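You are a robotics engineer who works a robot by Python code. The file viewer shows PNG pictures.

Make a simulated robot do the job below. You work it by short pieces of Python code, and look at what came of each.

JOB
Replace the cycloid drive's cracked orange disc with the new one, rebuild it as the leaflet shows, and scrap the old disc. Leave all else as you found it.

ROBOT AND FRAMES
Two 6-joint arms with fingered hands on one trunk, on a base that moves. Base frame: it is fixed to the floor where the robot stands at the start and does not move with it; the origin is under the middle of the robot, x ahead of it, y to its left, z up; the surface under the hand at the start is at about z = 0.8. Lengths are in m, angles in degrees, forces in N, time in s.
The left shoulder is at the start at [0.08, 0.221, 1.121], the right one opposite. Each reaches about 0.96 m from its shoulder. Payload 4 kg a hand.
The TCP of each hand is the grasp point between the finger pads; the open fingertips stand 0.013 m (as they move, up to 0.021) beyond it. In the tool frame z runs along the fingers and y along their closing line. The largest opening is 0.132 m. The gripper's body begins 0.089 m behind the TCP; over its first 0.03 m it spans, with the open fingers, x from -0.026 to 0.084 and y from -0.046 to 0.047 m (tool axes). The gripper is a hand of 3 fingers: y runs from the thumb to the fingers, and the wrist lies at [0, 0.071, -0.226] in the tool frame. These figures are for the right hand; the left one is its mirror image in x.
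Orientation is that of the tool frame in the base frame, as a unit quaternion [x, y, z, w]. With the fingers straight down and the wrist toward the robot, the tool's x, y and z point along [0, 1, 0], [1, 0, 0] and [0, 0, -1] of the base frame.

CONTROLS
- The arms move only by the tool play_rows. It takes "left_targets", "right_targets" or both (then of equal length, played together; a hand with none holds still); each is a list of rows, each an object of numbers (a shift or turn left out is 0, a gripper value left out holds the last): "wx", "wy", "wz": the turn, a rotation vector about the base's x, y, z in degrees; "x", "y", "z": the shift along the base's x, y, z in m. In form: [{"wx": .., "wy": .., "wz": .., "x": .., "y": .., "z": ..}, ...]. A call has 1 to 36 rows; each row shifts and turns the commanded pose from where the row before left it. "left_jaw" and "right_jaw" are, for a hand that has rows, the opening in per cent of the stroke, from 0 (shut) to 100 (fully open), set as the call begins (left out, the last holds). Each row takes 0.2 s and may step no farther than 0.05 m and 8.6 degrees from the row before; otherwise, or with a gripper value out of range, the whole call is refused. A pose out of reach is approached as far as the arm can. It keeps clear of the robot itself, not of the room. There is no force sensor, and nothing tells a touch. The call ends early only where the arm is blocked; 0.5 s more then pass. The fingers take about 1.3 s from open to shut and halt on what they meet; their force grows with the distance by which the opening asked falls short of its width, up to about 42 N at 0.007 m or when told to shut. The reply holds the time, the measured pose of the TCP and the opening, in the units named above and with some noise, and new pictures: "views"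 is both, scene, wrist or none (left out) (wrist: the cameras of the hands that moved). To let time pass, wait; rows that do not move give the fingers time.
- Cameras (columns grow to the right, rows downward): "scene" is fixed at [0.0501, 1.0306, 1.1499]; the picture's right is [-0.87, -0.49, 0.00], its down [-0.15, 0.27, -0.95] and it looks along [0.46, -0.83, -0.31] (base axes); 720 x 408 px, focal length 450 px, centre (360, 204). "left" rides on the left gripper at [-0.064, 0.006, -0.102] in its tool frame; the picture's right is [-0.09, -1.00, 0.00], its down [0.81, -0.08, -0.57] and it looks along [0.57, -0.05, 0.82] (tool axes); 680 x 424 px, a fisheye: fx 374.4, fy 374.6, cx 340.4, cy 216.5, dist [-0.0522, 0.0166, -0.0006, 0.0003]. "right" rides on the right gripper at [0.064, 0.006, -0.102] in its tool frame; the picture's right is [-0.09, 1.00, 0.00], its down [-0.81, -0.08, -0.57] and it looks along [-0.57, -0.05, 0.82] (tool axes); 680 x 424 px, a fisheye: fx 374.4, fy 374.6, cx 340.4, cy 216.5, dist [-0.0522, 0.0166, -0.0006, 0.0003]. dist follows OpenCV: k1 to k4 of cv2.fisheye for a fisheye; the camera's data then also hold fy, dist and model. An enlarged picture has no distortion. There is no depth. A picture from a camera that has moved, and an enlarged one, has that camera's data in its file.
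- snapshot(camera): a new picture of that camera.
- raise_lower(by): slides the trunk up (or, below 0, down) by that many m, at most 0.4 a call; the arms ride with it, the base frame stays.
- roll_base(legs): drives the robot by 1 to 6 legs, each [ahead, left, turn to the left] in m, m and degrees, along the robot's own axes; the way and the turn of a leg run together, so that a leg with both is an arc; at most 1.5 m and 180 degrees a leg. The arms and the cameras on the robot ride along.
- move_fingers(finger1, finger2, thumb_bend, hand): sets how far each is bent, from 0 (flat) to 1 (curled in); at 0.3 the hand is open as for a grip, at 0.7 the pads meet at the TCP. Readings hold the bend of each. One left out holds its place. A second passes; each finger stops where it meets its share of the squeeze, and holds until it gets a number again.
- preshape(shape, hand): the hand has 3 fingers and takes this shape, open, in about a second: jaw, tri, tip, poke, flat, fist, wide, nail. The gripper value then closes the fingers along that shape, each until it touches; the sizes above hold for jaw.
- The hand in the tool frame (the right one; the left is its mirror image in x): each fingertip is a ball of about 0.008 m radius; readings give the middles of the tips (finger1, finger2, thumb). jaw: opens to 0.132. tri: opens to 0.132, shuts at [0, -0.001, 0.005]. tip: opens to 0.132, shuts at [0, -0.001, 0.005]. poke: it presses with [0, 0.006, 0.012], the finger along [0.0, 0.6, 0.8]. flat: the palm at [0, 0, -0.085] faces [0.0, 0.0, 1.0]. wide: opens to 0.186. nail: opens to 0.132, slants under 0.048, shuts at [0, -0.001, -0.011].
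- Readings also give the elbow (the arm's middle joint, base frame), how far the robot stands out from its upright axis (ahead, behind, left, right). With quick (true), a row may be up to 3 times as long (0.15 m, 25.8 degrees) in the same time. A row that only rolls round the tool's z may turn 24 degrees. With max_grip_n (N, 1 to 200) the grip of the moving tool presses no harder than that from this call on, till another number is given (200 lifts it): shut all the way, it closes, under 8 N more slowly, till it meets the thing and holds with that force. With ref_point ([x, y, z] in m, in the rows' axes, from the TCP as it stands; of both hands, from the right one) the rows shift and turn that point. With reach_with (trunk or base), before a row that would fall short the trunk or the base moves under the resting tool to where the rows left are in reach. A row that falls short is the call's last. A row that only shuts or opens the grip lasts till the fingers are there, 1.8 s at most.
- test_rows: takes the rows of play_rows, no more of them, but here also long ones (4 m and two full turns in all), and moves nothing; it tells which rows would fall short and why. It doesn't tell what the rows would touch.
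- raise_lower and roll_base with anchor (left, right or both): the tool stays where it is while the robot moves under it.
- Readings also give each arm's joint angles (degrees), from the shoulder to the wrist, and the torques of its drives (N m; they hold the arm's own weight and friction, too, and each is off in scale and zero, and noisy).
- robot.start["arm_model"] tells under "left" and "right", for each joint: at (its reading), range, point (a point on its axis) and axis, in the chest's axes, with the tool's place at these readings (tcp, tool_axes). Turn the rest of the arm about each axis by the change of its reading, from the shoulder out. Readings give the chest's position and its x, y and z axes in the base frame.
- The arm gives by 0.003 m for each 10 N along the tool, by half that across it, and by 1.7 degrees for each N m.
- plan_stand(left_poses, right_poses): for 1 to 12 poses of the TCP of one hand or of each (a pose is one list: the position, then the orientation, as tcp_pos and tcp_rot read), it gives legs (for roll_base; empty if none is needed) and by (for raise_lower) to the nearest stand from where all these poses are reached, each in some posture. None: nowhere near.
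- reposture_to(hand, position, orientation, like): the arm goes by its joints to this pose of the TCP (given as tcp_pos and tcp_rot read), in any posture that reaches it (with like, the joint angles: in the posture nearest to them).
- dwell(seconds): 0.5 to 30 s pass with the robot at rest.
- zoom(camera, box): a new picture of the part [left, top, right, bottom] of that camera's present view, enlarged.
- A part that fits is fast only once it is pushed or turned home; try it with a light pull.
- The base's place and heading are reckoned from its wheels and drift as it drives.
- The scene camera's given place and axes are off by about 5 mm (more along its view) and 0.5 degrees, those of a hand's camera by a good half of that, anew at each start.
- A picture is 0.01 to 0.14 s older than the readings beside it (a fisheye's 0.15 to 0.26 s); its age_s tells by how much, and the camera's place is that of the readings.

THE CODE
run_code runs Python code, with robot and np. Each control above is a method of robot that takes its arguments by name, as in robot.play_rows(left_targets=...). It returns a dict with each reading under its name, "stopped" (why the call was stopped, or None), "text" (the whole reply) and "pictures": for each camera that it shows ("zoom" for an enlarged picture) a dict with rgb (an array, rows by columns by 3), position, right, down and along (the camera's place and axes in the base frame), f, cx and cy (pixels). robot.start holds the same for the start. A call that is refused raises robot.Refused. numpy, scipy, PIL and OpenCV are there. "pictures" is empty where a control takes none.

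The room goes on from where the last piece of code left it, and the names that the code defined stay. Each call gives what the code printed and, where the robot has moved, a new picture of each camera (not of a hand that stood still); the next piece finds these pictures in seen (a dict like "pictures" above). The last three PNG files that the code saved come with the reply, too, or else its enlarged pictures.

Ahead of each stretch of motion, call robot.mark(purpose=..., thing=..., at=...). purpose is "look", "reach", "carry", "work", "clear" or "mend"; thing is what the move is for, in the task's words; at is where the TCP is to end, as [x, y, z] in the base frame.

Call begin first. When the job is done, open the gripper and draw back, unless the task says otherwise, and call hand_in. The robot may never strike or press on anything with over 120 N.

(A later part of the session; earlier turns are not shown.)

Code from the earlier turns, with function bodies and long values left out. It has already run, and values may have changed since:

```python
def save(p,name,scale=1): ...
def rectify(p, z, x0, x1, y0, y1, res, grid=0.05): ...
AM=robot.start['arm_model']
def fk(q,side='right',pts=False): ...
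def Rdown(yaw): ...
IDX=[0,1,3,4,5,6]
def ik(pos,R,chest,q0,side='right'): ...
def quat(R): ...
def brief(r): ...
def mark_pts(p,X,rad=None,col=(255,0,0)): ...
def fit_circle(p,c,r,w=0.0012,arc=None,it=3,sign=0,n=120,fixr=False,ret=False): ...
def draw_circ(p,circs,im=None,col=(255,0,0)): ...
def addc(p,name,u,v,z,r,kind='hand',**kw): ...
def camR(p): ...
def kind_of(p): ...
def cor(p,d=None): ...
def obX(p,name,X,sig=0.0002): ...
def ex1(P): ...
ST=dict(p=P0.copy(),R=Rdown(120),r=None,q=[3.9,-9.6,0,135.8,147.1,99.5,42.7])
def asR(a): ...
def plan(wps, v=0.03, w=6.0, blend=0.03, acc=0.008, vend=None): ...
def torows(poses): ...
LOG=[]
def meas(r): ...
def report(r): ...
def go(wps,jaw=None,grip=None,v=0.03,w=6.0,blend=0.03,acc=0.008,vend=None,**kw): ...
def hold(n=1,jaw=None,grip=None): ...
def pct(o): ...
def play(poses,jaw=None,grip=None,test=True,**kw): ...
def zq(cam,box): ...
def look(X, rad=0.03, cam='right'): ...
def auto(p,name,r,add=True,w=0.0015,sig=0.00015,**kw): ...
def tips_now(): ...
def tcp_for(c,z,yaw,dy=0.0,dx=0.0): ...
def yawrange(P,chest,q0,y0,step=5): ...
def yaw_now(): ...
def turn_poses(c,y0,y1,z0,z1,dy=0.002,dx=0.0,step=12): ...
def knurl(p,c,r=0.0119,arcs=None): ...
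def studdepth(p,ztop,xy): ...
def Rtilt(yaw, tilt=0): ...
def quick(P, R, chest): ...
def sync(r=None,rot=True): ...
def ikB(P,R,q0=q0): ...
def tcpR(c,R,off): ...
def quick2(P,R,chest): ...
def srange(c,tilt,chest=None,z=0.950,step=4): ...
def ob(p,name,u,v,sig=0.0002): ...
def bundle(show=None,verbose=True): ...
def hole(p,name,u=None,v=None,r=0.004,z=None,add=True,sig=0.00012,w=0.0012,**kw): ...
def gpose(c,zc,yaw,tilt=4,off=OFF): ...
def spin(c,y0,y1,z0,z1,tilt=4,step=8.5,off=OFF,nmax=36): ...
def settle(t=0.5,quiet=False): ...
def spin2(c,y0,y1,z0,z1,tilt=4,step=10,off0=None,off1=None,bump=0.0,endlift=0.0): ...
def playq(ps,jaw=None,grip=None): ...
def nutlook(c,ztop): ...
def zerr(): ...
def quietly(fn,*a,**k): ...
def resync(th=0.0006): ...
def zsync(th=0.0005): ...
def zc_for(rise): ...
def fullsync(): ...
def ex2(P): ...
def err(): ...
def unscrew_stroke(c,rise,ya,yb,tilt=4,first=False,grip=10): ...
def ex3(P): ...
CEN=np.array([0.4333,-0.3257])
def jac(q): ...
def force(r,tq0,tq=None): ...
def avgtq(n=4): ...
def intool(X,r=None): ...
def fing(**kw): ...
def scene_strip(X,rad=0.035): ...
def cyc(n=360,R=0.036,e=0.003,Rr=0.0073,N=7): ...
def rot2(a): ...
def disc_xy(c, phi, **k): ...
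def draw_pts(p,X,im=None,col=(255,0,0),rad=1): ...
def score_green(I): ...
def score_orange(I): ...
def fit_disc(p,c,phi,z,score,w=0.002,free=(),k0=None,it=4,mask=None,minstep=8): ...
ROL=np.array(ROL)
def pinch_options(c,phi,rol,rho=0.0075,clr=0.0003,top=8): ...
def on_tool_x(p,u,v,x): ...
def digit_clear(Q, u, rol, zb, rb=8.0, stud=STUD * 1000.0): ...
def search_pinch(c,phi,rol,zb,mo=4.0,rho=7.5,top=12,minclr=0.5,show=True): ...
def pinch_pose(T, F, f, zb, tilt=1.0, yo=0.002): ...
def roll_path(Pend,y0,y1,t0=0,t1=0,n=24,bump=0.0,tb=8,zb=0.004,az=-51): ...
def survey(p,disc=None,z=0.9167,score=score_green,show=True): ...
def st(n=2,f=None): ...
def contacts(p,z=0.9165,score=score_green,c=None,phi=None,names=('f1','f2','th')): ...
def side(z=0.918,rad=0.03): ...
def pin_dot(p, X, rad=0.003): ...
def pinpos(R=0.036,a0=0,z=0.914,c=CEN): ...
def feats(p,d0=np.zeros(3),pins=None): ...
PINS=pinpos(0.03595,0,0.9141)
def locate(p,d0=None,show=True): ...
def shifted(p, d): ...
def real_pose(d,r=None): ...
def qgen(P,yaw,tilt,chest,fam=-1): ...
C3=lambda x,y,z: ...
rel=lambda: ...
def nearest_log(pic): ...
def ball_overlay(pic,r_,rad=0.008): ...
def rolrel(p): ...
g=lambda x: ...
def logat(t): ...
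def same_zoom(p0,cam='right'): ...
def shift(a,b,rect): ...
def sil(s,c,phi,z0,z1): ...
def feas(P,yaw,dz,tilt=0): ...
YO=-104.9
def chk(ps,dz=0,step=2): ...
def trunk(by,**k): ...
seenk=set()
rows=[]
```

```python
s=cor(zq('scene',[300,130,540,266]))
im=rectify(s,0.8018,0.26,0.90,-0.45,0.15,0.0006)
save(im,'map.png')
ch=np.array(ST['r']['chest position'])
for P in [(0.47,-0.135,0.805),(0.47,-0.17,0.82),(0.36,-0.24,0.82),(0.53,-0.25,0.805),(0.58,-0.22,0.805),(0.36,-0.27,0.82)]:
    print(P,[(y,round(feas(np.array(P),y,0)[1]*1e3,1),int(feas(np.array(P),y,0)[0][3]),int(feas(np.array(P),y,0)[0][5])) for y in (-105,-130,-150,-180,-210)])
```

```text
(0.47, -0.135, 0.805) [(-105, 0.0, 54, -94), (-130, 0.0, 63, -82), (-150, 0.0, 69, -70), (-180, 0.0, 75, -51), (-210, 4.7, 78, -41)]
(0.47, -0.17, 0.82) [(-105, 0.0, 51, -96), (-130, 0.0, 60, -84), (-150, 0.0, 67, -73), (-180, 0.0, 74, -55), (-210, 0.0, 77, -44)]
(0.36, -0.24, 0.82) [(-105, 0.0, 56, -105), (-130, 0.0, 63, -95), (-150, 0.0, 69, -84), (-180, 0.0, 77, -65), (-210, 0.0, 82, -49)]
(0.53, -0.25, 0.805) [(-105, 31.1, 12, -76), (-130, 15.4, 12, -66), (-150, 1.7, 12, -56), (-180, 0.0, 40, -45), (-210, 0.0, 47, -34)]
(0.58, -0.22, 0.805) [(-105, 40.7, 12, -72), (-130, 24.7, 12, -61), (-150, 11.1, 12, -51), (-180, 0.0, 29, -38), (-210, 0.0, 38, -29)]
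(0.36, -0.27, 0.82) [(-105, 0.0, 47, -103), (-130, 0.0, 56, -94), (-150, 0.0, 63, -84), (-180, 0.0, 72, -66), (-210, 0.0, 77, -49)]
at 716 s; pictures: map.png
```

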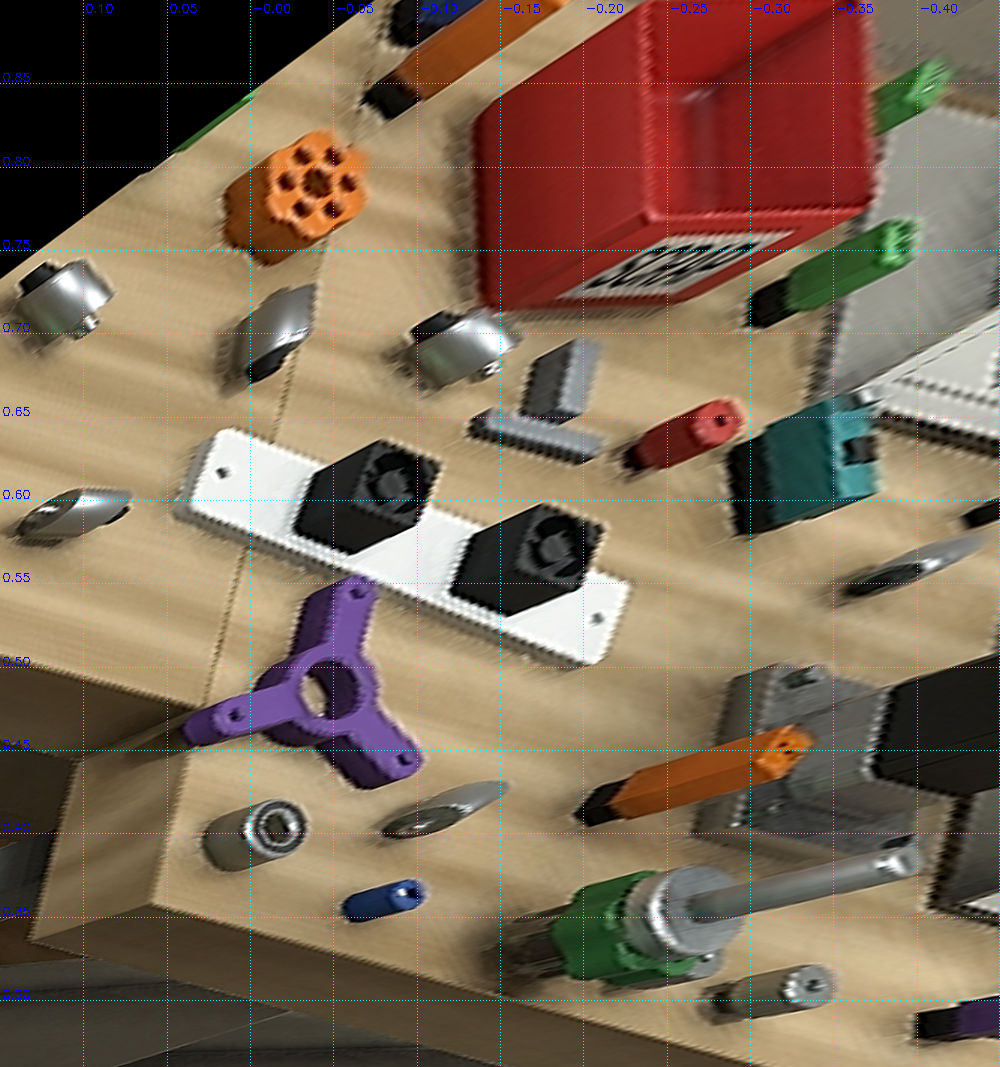

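```python
print(np.array(AM['right']['range'])[IDX])
R6=np.array([*PINS[6][:2]])
print(((R6-CEN)*1e3).round(1), ((ROL[6][:2]-CEN)*1e3).round(1))
for yaw in (-98,-105,-112):
  for tilt in (0,4):
    print(yaw,tilt,[(z,int(feas(np.r_[R6,z],yaw,0,tilt)[0][3]),round(feas(np.r_[R6,z],yaw,0,tilt)[0][5],1),round(feas(np.r_[R6,z],yaw,0,tilt)[1]*1e3,1)) for z in (0.915,0.935,0.947)])
for P in [C3(0,0,948),C3(25,60,948),(0.478,-0.195,0.93),(0.478,-0.195,0.825)]:
    print([(y,int(feas(np.array(P),y,0,4)[0][3]),round(feas(np.array(P),y,0,4)[0][5],1),round(feas(np.array(P),y,0,4)[1]*1e3,1)) for y in (-105,-115,-125)])
p=look(np.array([CEN[0],CEN[1],0.915]),0.06); d=locate(p); print(d)
```

```text
[[-107.  107.]
 [ -66.  124.]
 [   2.  147.]
 [-164.  164.]
 [-115.  115.]
 [-172.  172.]]
[ -9.3 -34.7] [ -9.4 -35.4]
-98 0 [(0.915, 12, -98.4, 5.5), (0.935, 18, -103.8, 0.0), (0.947, 27, -109.0, 0.0)]
-98 4 [(0.915, 24, -102.1, 0.0), (0.935, 34, -108.2, 0.0), (0.947, 38, -110.9, 0.0)]
-105 0 [(0.915, 12, -96.4, 2.2), (0.935, 27, -105.1, 0.0), (0.947, 32, -108.4, 0.0)]
-105 4 [(0.915, 29, -101.7, 0.0), (0.935, 37, -106.7, 0.0), (0.947, 41, -109.2, 0.0)]
-112 0 [(0.915, 21, -98.0, 0.0), (0.935, 33, -104.3, 0.0), (0.947, 37, -107.0, 0.0)]
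-112 4 [(0.915, 33, -100.5, 0.0), (0.935, 40, -104.9, 0.0), (0.947, 44, -107.2, 0.0)]
[(-105, 52, -112.7, 0.0), (-115, 55, -109.0, 0.0), (-125, 59, -104.8, 0.0)]
[(-105, 64, -114.0, 0.0), (-115, 67, -109.7, 0.0), (-125, 69, -105.0, 0.0)]
[(-105, 72, -111.4, 0.0), (-115, 74, -106.7, 0.0), (-125, 77, -101.6, 0.0)]
[(-105, 48, -94.4, 0.0), (-115, 51, -90.5, 0.0), (-125, 55, -86.0, 0.0)]
locate [-0.3   0.11  0.44] ['p0', 'p1', 'p2', 'p3', 'p4', 'p5', 's0', 's1', 's2'] rms 0.14
[-0.0003  0.0001  0.0004]
at 716 s; pictures: 1564_zoom.png
```

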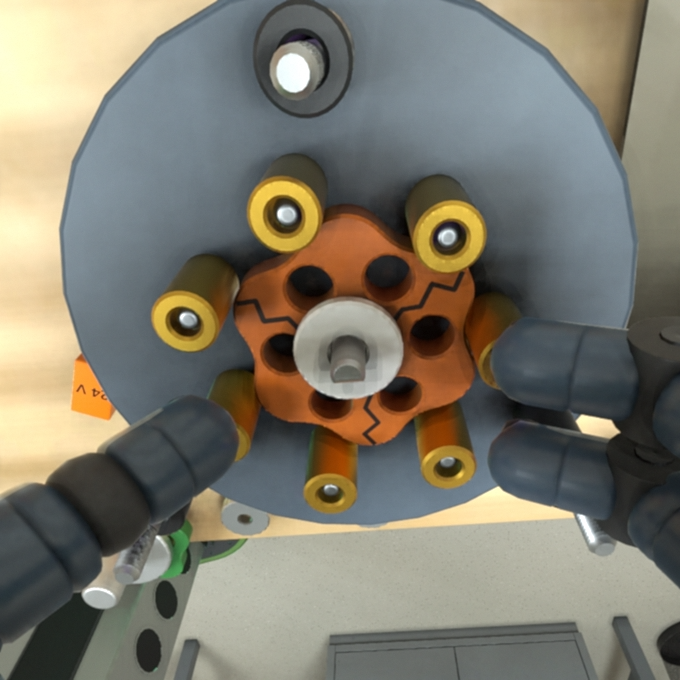

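```python
R6=PINS[6][:2]+np.array([-0.0003,0.0001])
OFR=np.array([0,0.003,0.004])
Pq,Rq=gpose(R6,0.9335,YO,4,OFR)
robot.mark(purpose='reach',thing='brass roller that blocks the fingers from the orange disc',at=[float(x) for x in gpose(R6,0.9128,YO,4,OFR)[0]])
go([(C3(-3,-10,936),Rtilt(YO,1.5)),(Pq,Rq)],jaw=pct(0.018),grip=4,v=0.012,acc=0.005)
fing(finger1=0.64,finger2=0.64,thumb_bend=0.66)
settle()
p=look(np.array([CEN[0],CEN[1],0.915]),0.06); d=locate(p); save(p,'h.png')
print('pin6 in tool',intool(PINS[6]+d), 'cmd', (ST['R'].T@(PINS[6]+d-ST['p'])*1e3).round(1))
s=look(np.array([ROL[6][0],ROL[6][1],0.925]),0.04,'scene'); save((255*(s['rgb']/255.)**0.6).astype(np.uint8),'s.png',2)
```

```text
t 717.9 stop None pos [ 0.4248 -0.3573  0.9368] err mm [ 0.3 -0.1 -0.5] rot err [ 0.23  0.37 -0.17] open 0.0184 bend [0.7, 0.7, 0.5] 
   q [57.7, 44.0, 0.0, 39.1, 26.7, -107.7, 49.7] tq [0.16, 18.44, 1.36, 7.71, 0.31, -0.14, 0.12] chz 1.4901 
   tips [[0.0117, 0.0179, -0.0106], [-0.0115, 0.0172, -0.0116], [-0.0004, -0.0168, -0.0114]]
t 719.3 stop None pos [ 0.4249 -0.3571  0.9366] err mm [ 0.4  0.1 -0.7] rot err [ 0.23  0.37 -0.06] open 0.0115 bend [0.72, 0.72, 0.58] 
   q [57.6, 44.0, 0.0, 39.1, 26.7, -107.7, 49.7] tq [0.0, 19.4, 1.59, 6.86, 0.33, -0.13, 0.04] chz 1.4901 
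   tips [[0.0117, 0.0121, -0.0075], [-0.0121, 0.0121, -0.0065], [0.0, -0.0116, -0.0088]]
t 719.8 stop None pos [ 0.4249 -0.3571  0.9366] err mm [ 0.4  0.1 -0.7] rot err [ 0.23  0.37 -0.06] open 0.0074 bend [0.72, 0.72, 0.61] 
   q [57.6, 44.0, 0.0, 39.1, 26.7, -107.7, 49.7] tq [0.07, 18.76, 1.25, 7.44, 0.37, -0.12, 0.11] chz 1.4901 
   tips [[0.0122, 0.0094, -0.0059], [-0.0128, 0.0096, -0.0062], [0.0005, -0.0086, -0.0069]]
locate [ 0.04  0.23 -0.28] ['p2', 'p3', 'p4', 'p5', 'p6', 's1', 's2'] rms 0.11
pin6 in tool [ 0.1  1.7 22.9] cmd [ 0.3  1.4 23.6]
at 720 s; pictures: scene, right, h.png, s.png
```

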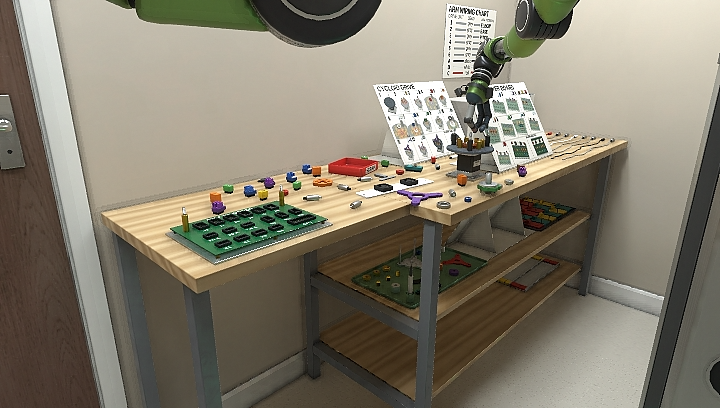

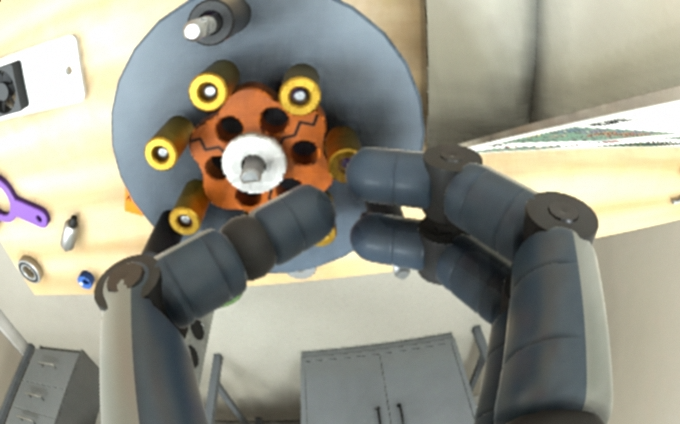

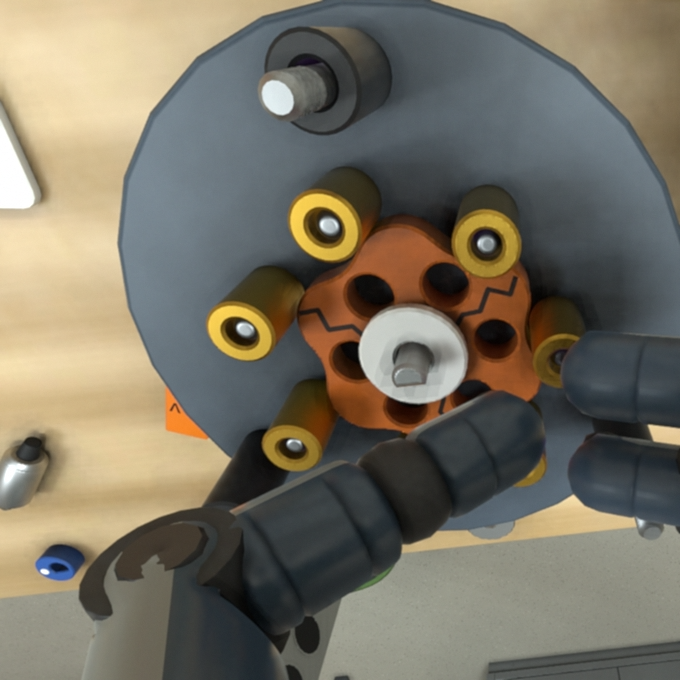

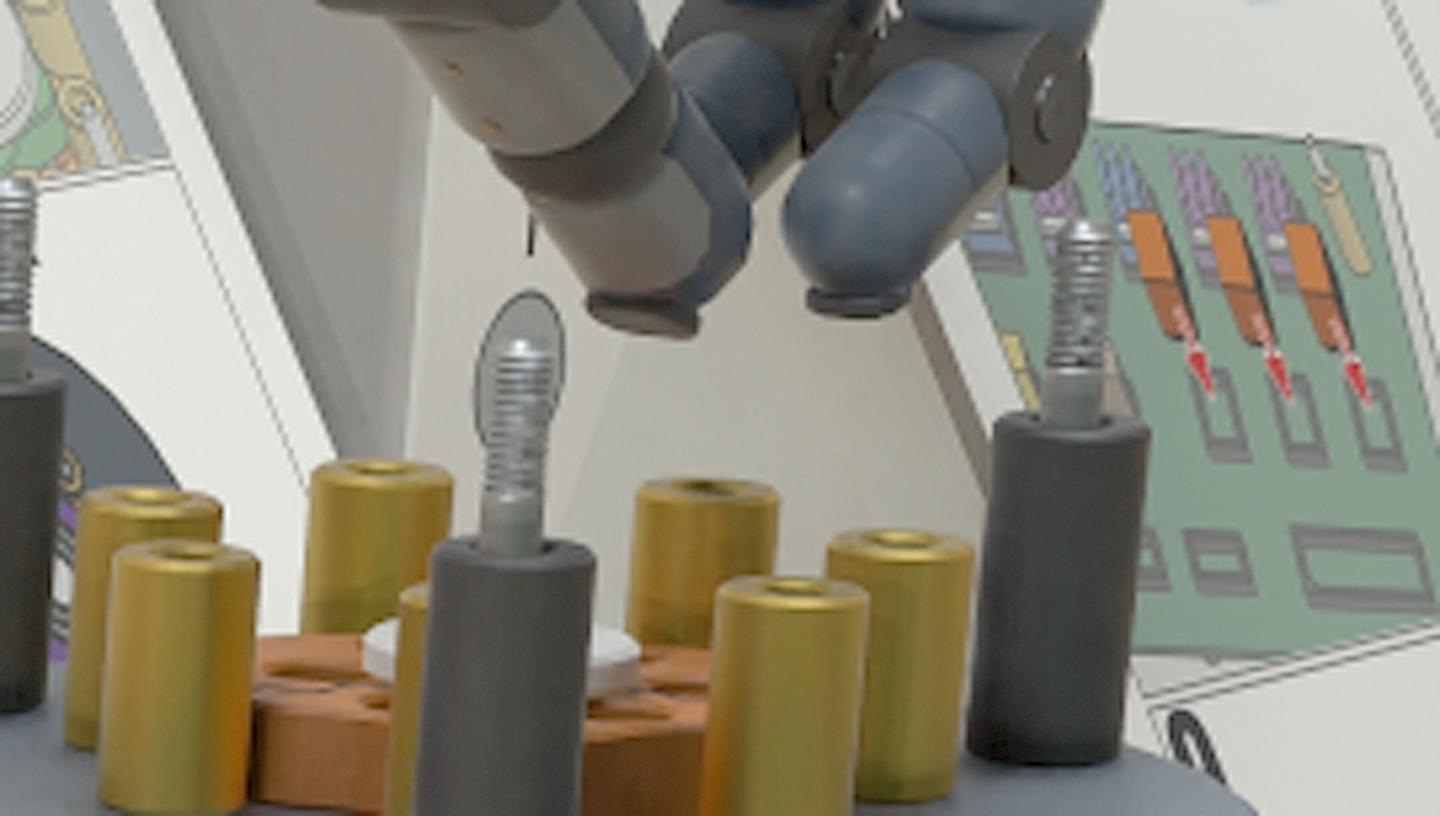

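```python
settle(2.0)
settle(1.0)
s=look(np.array([ROL[6][0],ROL[6][1],0.935]),0.04,'scene'); save((255*(s['rgb']/255.)**0.6).astype(np.uint8),'s.png',2)
print(ST['r']['right_shape'])
```

```text
t 721.8 stop None pos [ 0.4249 -0.3571  0.9366] err mm [ 0.4  0.1 -0.7] rot err [ 0.23  0.37 -0.06] open 0.0073 bend [0.71, 0.7, 0.66] 
   q [57.6, 44.0, 0.0, 39.1, 26.7, -107.7, 49.7] tq [0.14, 18.95, 1.7, 7.28, 0.33, -0.11, 0.1] chz 1.4901 
   tips [[0.0113, 0.0105, -0.0001], [-0.0122, 0.0115, -0.0023], [0.0005, -0.0075, -0.002]]
t 722.8 stop None pos [ 0.4249 -0.3571  0.9366] err mm [ 0.4  0.1 -0.7] rot err [ 0.23  0.37 -0.06] open 0.0141 bend [0.67, 0.68, 0.65] 
   q [57.6, 44.0, 0.0, 39.1, 26.7, -107.7, 49.7] tq [-0.09, 19.07, 1.43, 7.2, 0.42, -0.09, 0.08] chz 1.4901 
   tips [[0.0125, 0.014, 0.0028], [-0.0121, 0.0141, 0.002], [0.0004, -0.0115, 0.0004]]
fingers
at 723 s; pictures: scene, right, s.png
```

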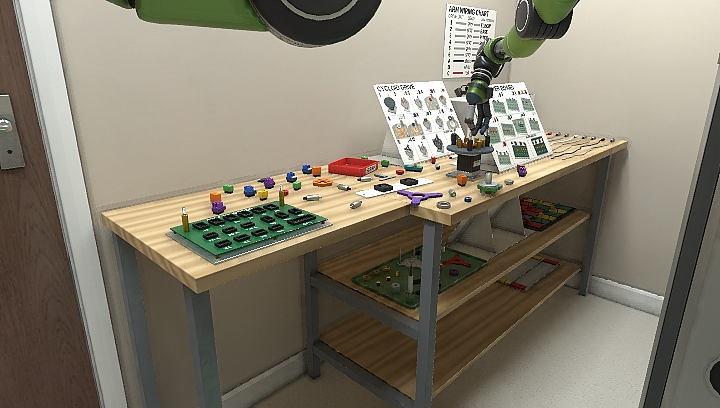

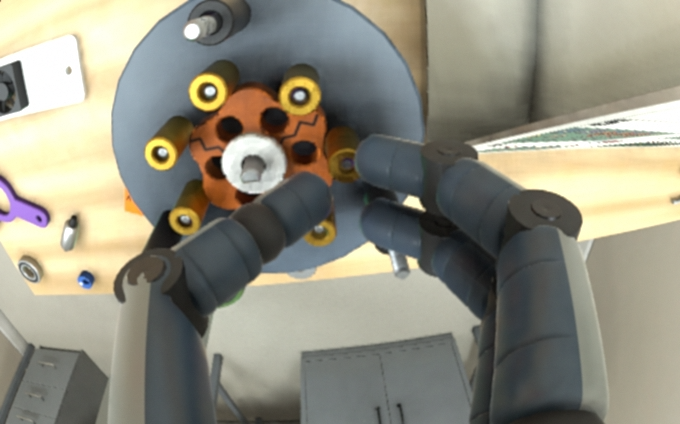

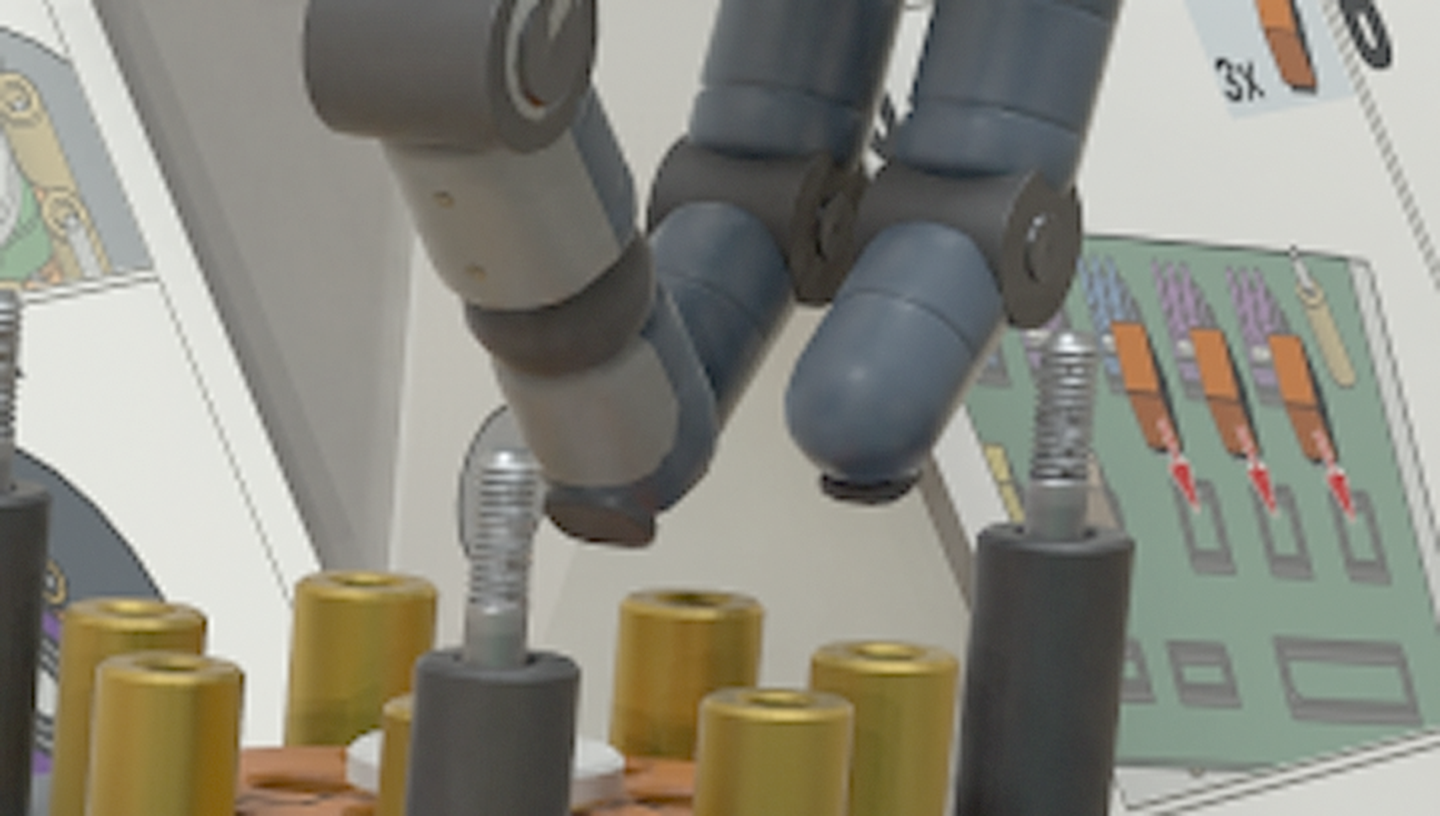

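```python
settle(1.5); freeR=avgtq(2)
t=np.array(ST['r']['right_fingertips'])
print(t)
if t[:2,1].min()>0.0158 and t[2,1]<-0.0128:
    Pq,Rq=gpose(R6,0.9140,YO,4,OFR)
    go([(Pq,Rq)],v=0.006,acc=0.003)
    tq=avgtq(2); print(rel(),force(ST['r'],freeR,tq))
    p=look(np.array([CEN[0],CEN[1],0.915]),0.06); d=locate(p); save(p,'h.png')
    print('pin6 in tool',intool(PINS[6]+d), 'tips',((tips_now()-np.r_[R6,0])*1e3).round(1))
s=look(np.array([ROL[6][0],ROL[6][1],0.92]),0.04,'scene'); save((255*(s['rgb']/255.)**0.6).astype(np.uint8),'s.png',2)
```

```text
t 724.3 stop None pos [ 0.4249 -0.3571  0.9366] err mm [ 0.4  0.1 -0.7] rot err [ 0.23  0.37 -0.06] open 0.0205 bend [0.64, 0.64, 0.66] 
   q [57.6, 44.0, 0.0, 39.1, 26.7, -107.7, 49.7] tq [0.13, 19.16, 1.14, 7.38, 0.34, -0.13, 0.05] chz 1.4901 
   tips [[0.0116, 0.0178, 0.0047], [-0.0115, 0.0179, 0.0055], [0.0002, -0.0165, 0.0044]]
[[ 0.0116  0.0178  0.0047]
 [-0.0115  0.0179  0.0055]
 [ 0.0002 -0.0165  0.0044]]
t 726.4 stop None pos [ 0.4232 -0.3584  0.919 ] err mm [-1.3 -1.2  1.2] rot err [ 0.25  0.48 -0.18] open 0.0202 bend [0.64, 0.64, 0.66] 
   q [57.7, 46.0, 0.0, 32.0, 26.1, -103.3, 47.4] tq [0.24, 19.48, 1.42, 6.78, 0.3, -0.05, 0.03] chz 1.4901 
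   tips [[0.0116, 0.0178, 0.0047], [-0.0115, 0.0179, 0.0055], [0.0002, -0.0165, 0.0044]]
[-10.2 -32.7 918.8] (array([ 0. , -0.4,  0.3]), array([ 0.13, -0.06,  0.01, -0.01, -0.03, -0.05]))
locate [0.52 0.45 0.4 ] ['p0', 'p1', 'p3', 'p4', 'p6', 's0', 's1'] rms 0.13
pin6 in tool [1.8 0.9 4.4] tips [[  6.  -18.5 915.2]
 [-16.4 -12.7 914.6]
 [  2.9  17.3 913.6]]
at 727 s; pictures: scene, right, h.png, s.png
```

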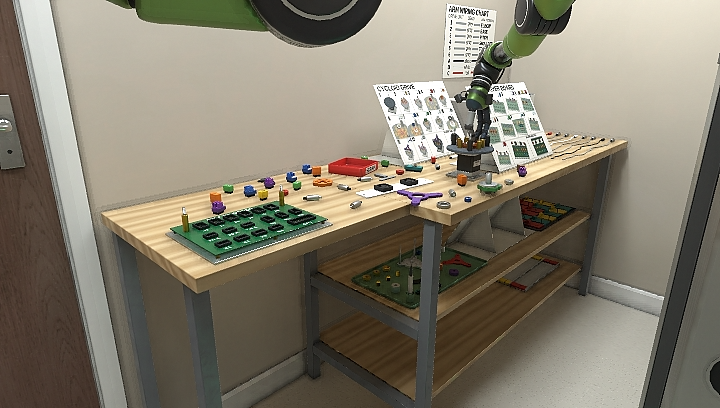

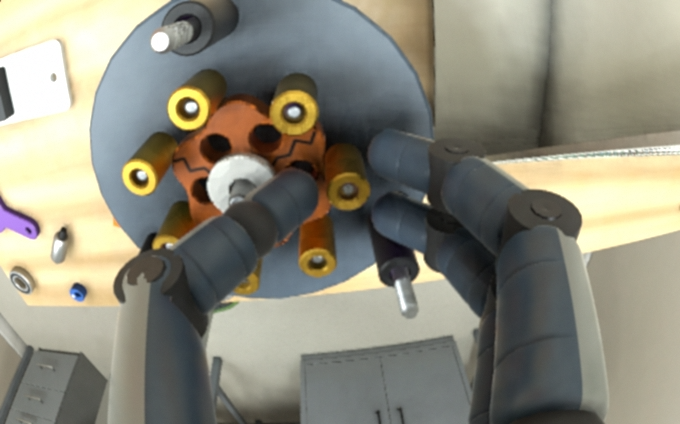

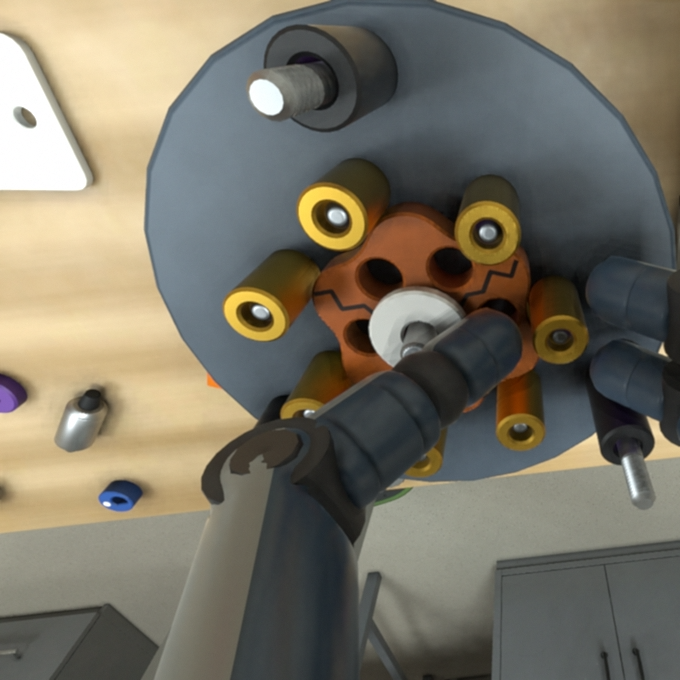

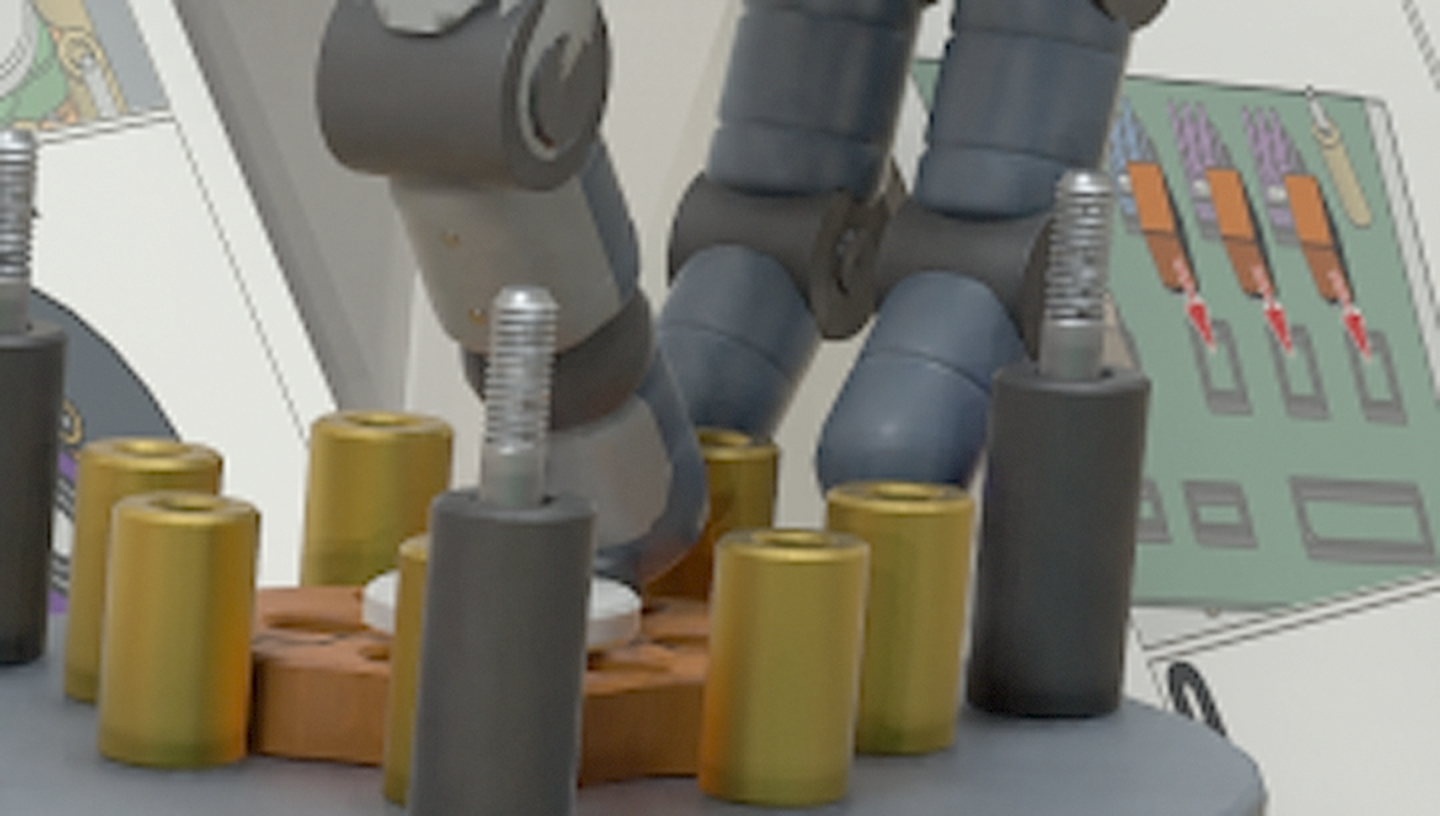

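```python
def rolc(c0,z,r=0.0063):
    p=look(np.r_[c0,z],0.02); c,rr,inl=fit_circle(p,np.r_[c0,z],r,w=0.0015); return c,rr,inl,p
c,rr,inl,p=rolc(R6,0.9172+d[2]); print(intool(c),rr,inl)
e=intool(c)
ST_R=ST['R']
tgt=ST['p']+ST_R[:,0]*e[0]/1e3*0.9+np.array([0,0,-0.0012])
go([(tgt,None)],v=0.002,acc=0.002)
tq=avgtq(2); print(rel(),force(ST['r'],freeR,tq))
c,rr,inl,p=rolc(R6,0.9172+d[2]); print(intool(c),rr,inl); save(p,'h.png')
print('tips',((tips_now()-np.r_[c[:2],0])*1e3).round(1))
```

```text
[1.9 1.1 1.3] 0.006357017504889362 0.95
t 728.1 stop None pos [ 0.4259 -0.3594  0.9172] err mm [-0.2 -1.8  0.6] rot err [ 0.23  0.37 -0.06] open 0.02 bend [0.64, 0.64, 0.66] 
   q [57.7, 47.1, 0.0, 29.8, 26.0, -102.2, 46.9] tq [-0.61, 18.76, 1.3, 6.5, 0.42, 0.1, 0.02] chz 1.4902 
   tips [[0.0116, 0.0178, 0.0047], [-0.0115, 0.0179, 0.0055], [-0.0006, -0.0161, 0.0041]]
[ -7.5 -33.6 916.7] (array([-0.2, -0.7,  1. ]), array([ 0.15,  0.23, -0.2 ,  0.01, -0.01, -0.02]))
[-0.9  2.2 -0.7] 0.006372442006720223 0.9666666666666667
tips [[  8.  -18.6 913.1]
 [-14.4 -12.8 912.5]
 [  4.9  17.3 911.5]]
at 729 s; pictures: scene, h.png
```

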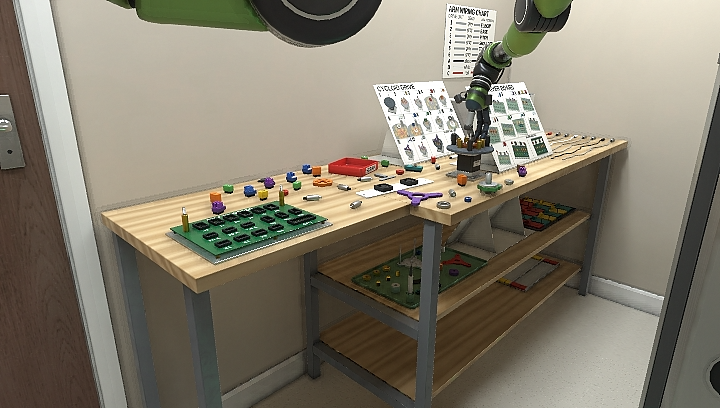

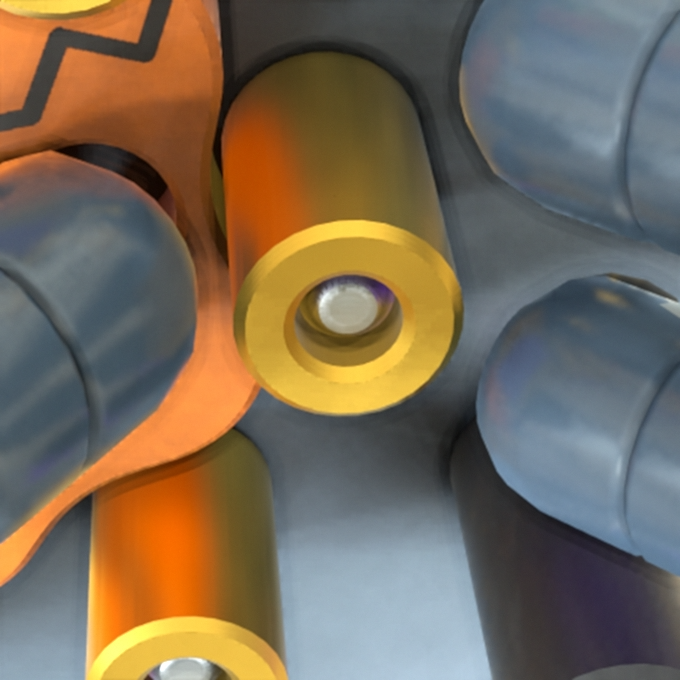

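```python
robot.mark(purpose='carry',thing='brass roller, to stand on the bench while the disc comes out',at=[0.478,-0.192,0.825])
fing(finger1=0.71,finger2=0.71,thumb_bend=0.71)
settle(1.0)
tq=avgtq(2); print(rel(),force(ST['r'],freeR,tq),ST['r']['right_fingertips'],ST['r']['right_bend'])
c,rr,inl,p=rolc(R6,0.9172+d[2]); print(intool(c),rr,inl); save(p,'h.png')
print('tips',((tips_now()-np.r_[c[:2],0])*1e3).round(1))
```

```text
t 730.5 stop None pos [ 0.4256 -0.3579  0.9166] err mm [-0.5 -0.3  0. ] rot err [0.35 0.36 0.05] open 0.0095 bend [0.68, 0.67, 0.7] 
   q [57.6, 47.0, 0.0, 29.8, 26.0, -102.2, 46.9] tq [0.96, 19.8, 1.82, 8.07, 0.02, 0.3, 0.09] chz 1.4901 
   tips [[0.0124, 0.0115, 0.0047], [-0.0122, 0.0132, 0.0066], [0.0005, -0.0101, 0.005]]
t 731.5 stop None pos [ 0.4256 -0.358   0.9165] err mm [-0.5 -0.4 -0.1] rot err [ 0.12  0.38 -0.06] open 0.0071 bend [0.7, 0.67, 0.7] 
   q [57.6, 47.0, 0.0, 29.8, 26.0, -102.1, 46.9] tq [1.18, 20.93, 1.92, 7.53, -0.02, 0.23, 0.04] chz 1.4901 
   tips [[0.0119, 0.0092, 0.0052], [-0.0122, 0.0132, 0.0066], [0.0005, -0.0101, 0.005]]
[ -7.7 -32.3 916.5] (array([ 0.6,  2.4, -0.5]), array([-0.16,  0.35, -0.21, -0.04, -0.01, -0.02])) [[0.0119, 0.0092, 0.0052], [-0.0122, 0.0132, 0.0066], [0.0005, -0.0101, 0.005]] [0.7, 0.67, 0.7]
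[-0.8  3.4 -0.9] 0.0062945096654337465 0.875
tips [[ 10.6  -9.3 911.9]
 [-13.7  -7.  910.9]
 [  4.6  12.3 910.8]]
at 733 s; pictures: scene, right, h.png
```

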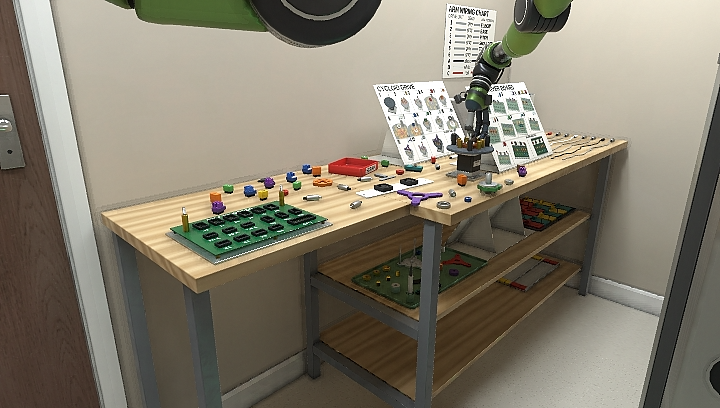

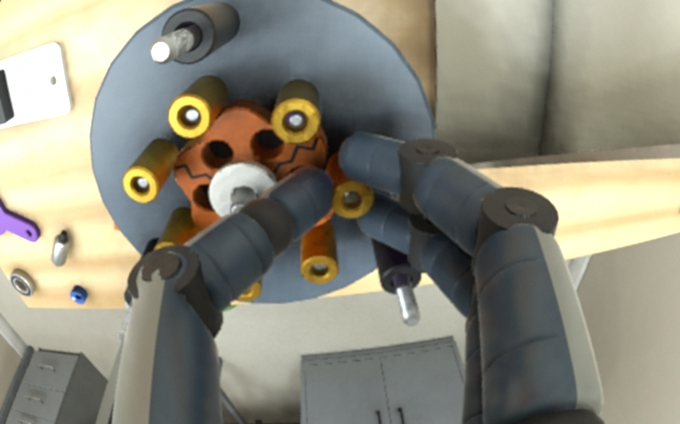

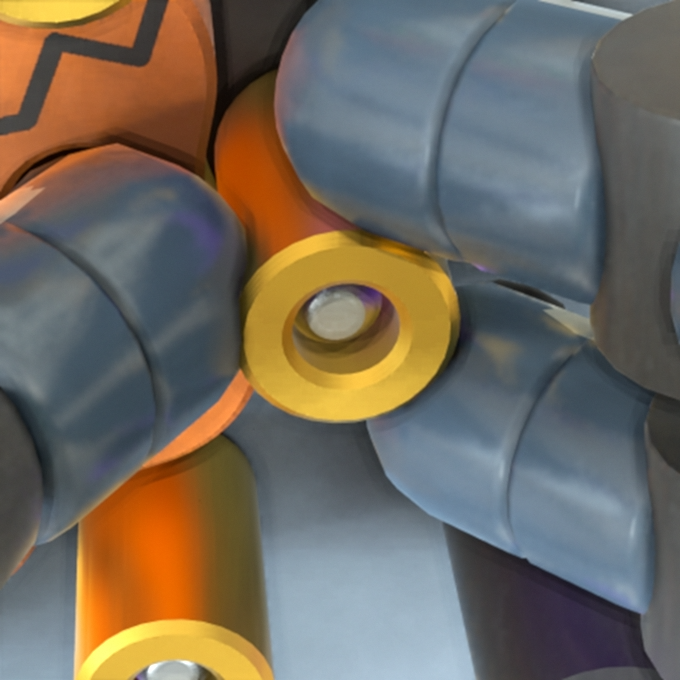

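```python
P0=ST['p'].copy()
go([(P0+[0,0,0.015],None)],v=0.005,acc=0.003)
tq=avgtq(2); print(rel(),force(ST['r'],freeR,tq),ST['r']['right_fingertips'],ST['r']['right_bend'])
P,R=meas(ST['r']); c0=P+R@np.array([-0.0008,0.0034,-0.0009])
c,rr,inl,p=rolc(c0[:2],c0[2]); print(intool(c),rr,inl); save(p,'h.png')
s=look(np.array([ROL[6][0],ROL[6][1],0.92]),0.04,'scene'); save((255*(s['rgb']/255.)**0.6).astype(np.uint8),'s.png',2)
```

```text
t 733.8 stop None pos [ 0.4258 -0.3585  0.9308] err mm [-0.3 -0.9 -0.8] rot err [ 0.12  0.38 -0.17] open 0.0067 bend [0.7, 0.67, 0.69] 
   q [57.6, 45.0, 0.0, 36.1, 26.5, -106.0, 48.8] tq [0.24, 18.94, 1.6, 7.98, 0.29, -0.08, 0.12] chz 1.4901 
   tips [[0.0119, 0.0092, 0.0052], [-0.0122, 0.0132, 0.0066], [0.0002, -0.0102, 0.0039]]
[ -7.4 -32.7 930.8] (array([ 0.2,  0.4, -0.3]), array([-0.1 ,  0.11, -0.05, -0.04, -0.02, -0.03])) [[0.0119, 0.0092, 0.0052], [-0.0122, 0.0132, 0.0066], [0.0002, -0.0102, 0.0039]] [0.7, 0.67, 0.69]
[-1.9  4.6 -0.8] 0.006548753189921862 0.825
at 735 s; pictures: scene, right, h.png, s.png
```

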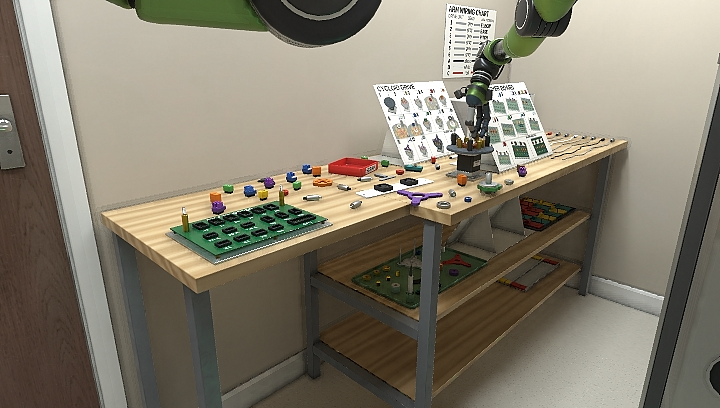

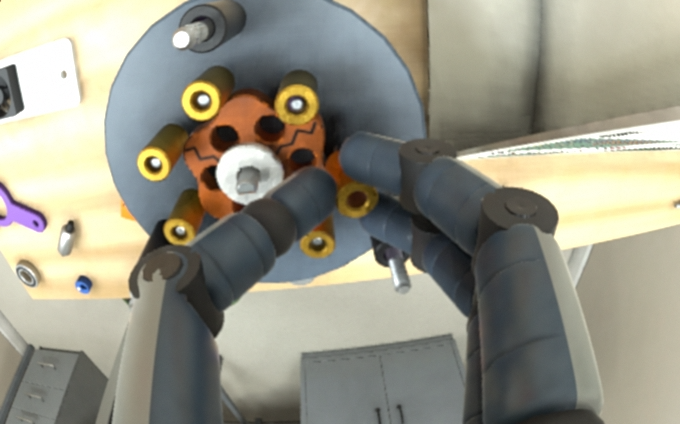

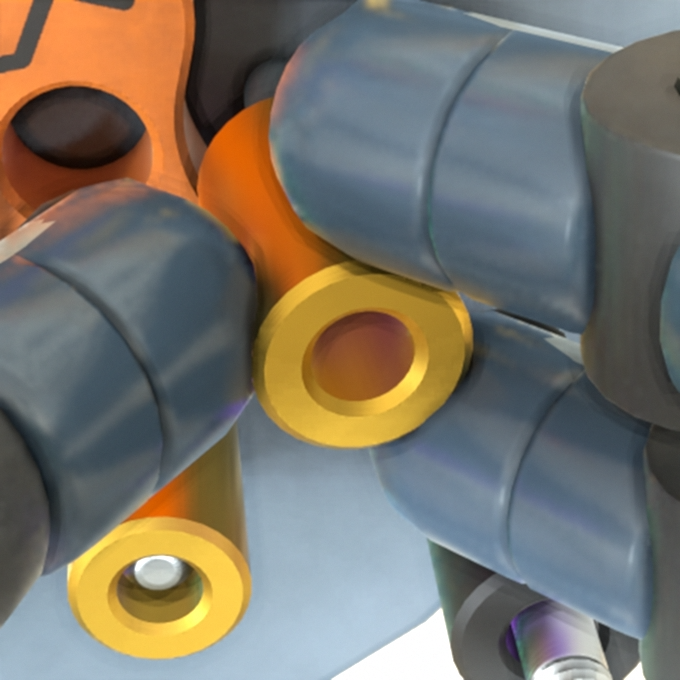

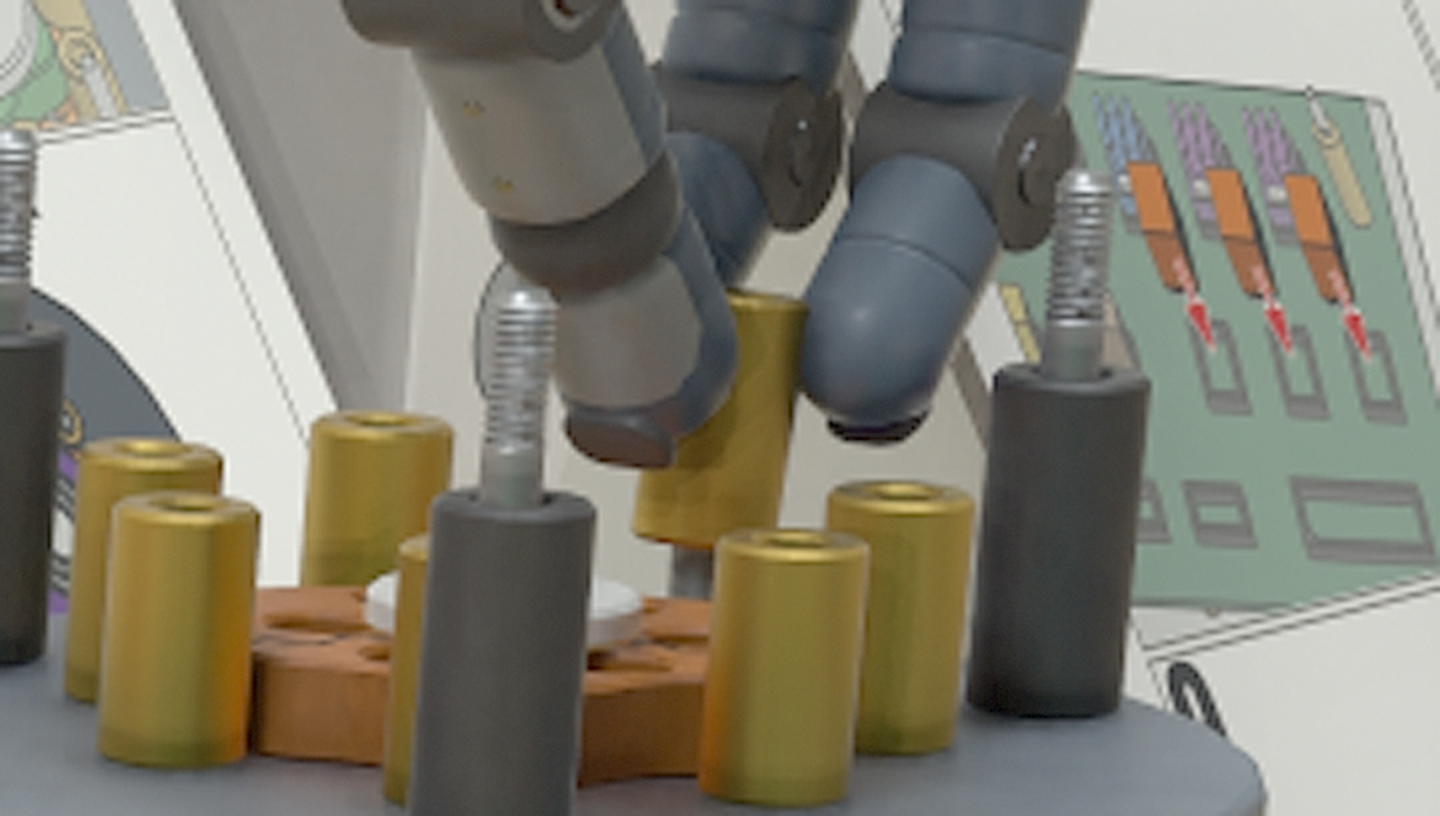

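```python
go([(P0+[0.0005,0.001,0.031],None)],v=0.006,acc=0.003)
settle()
P,R=meas(ST['r']); c0=P+R@np.array([-0.0019,0.0046,-0.0009])
c,rr,inl,p=rolc(c0[:2],c0[2]); print(intool(c),rr,inl); save(p,'h.png')
s=look(np.array([ROL[6][0],ROL[6][1],0.93]),0.04,'scene'); save((255*(s['rgb']/255.)**0.6).astype(np.uint8),'s.png',2)
```

```text
t 736.3 stop None pos [ 0.425  -0.3571  0.9478] err mm [-1.6 -0.5  0.2] rot err [ 0.12  0.38 -0.06] open 0.0032 bend [0.72, 0.66, 0.71] 
   q [57.6, 43.2, 0.0, 42.3, 27.1, -109.9, 50.9] tq [0.54, 18.49, 1.73, 7.39, 0.39, -0.18, 0.06] chz 1.4901 
   tips [[0.0127, 0.0049, 0.0029], [-0.0119, 0.0136, 0.0064], [0.0002, -0.0102, 0.0039]]
t 736.8 stop None pos [ 0.4248 -0.357   0.9476] err mm [-1.8 -0.4  0. ] rot err [ 0.12  0.38 -0.06] open 0.0031 bend [0.72, 0.66, 0.71] 
   q [57.6, 43.2, 0.0, 42.3, 27.1, -109.8, 50.9] tq [0.08, 19.39, 1.25, 7.1, 0.43, -0.04, 0.08] chz 1.4901 
   tips [[0.0127, 0.0049, 0.0029], [-0.0119, 0.0136, 0.0064], [0.0002, -0.0102, 0.0039]]
[-0.7  4.8 -0.9] 0.005735375775631423 0.7666666666666667
at 737 s; pictures: scene, right, h.png, s.png
```

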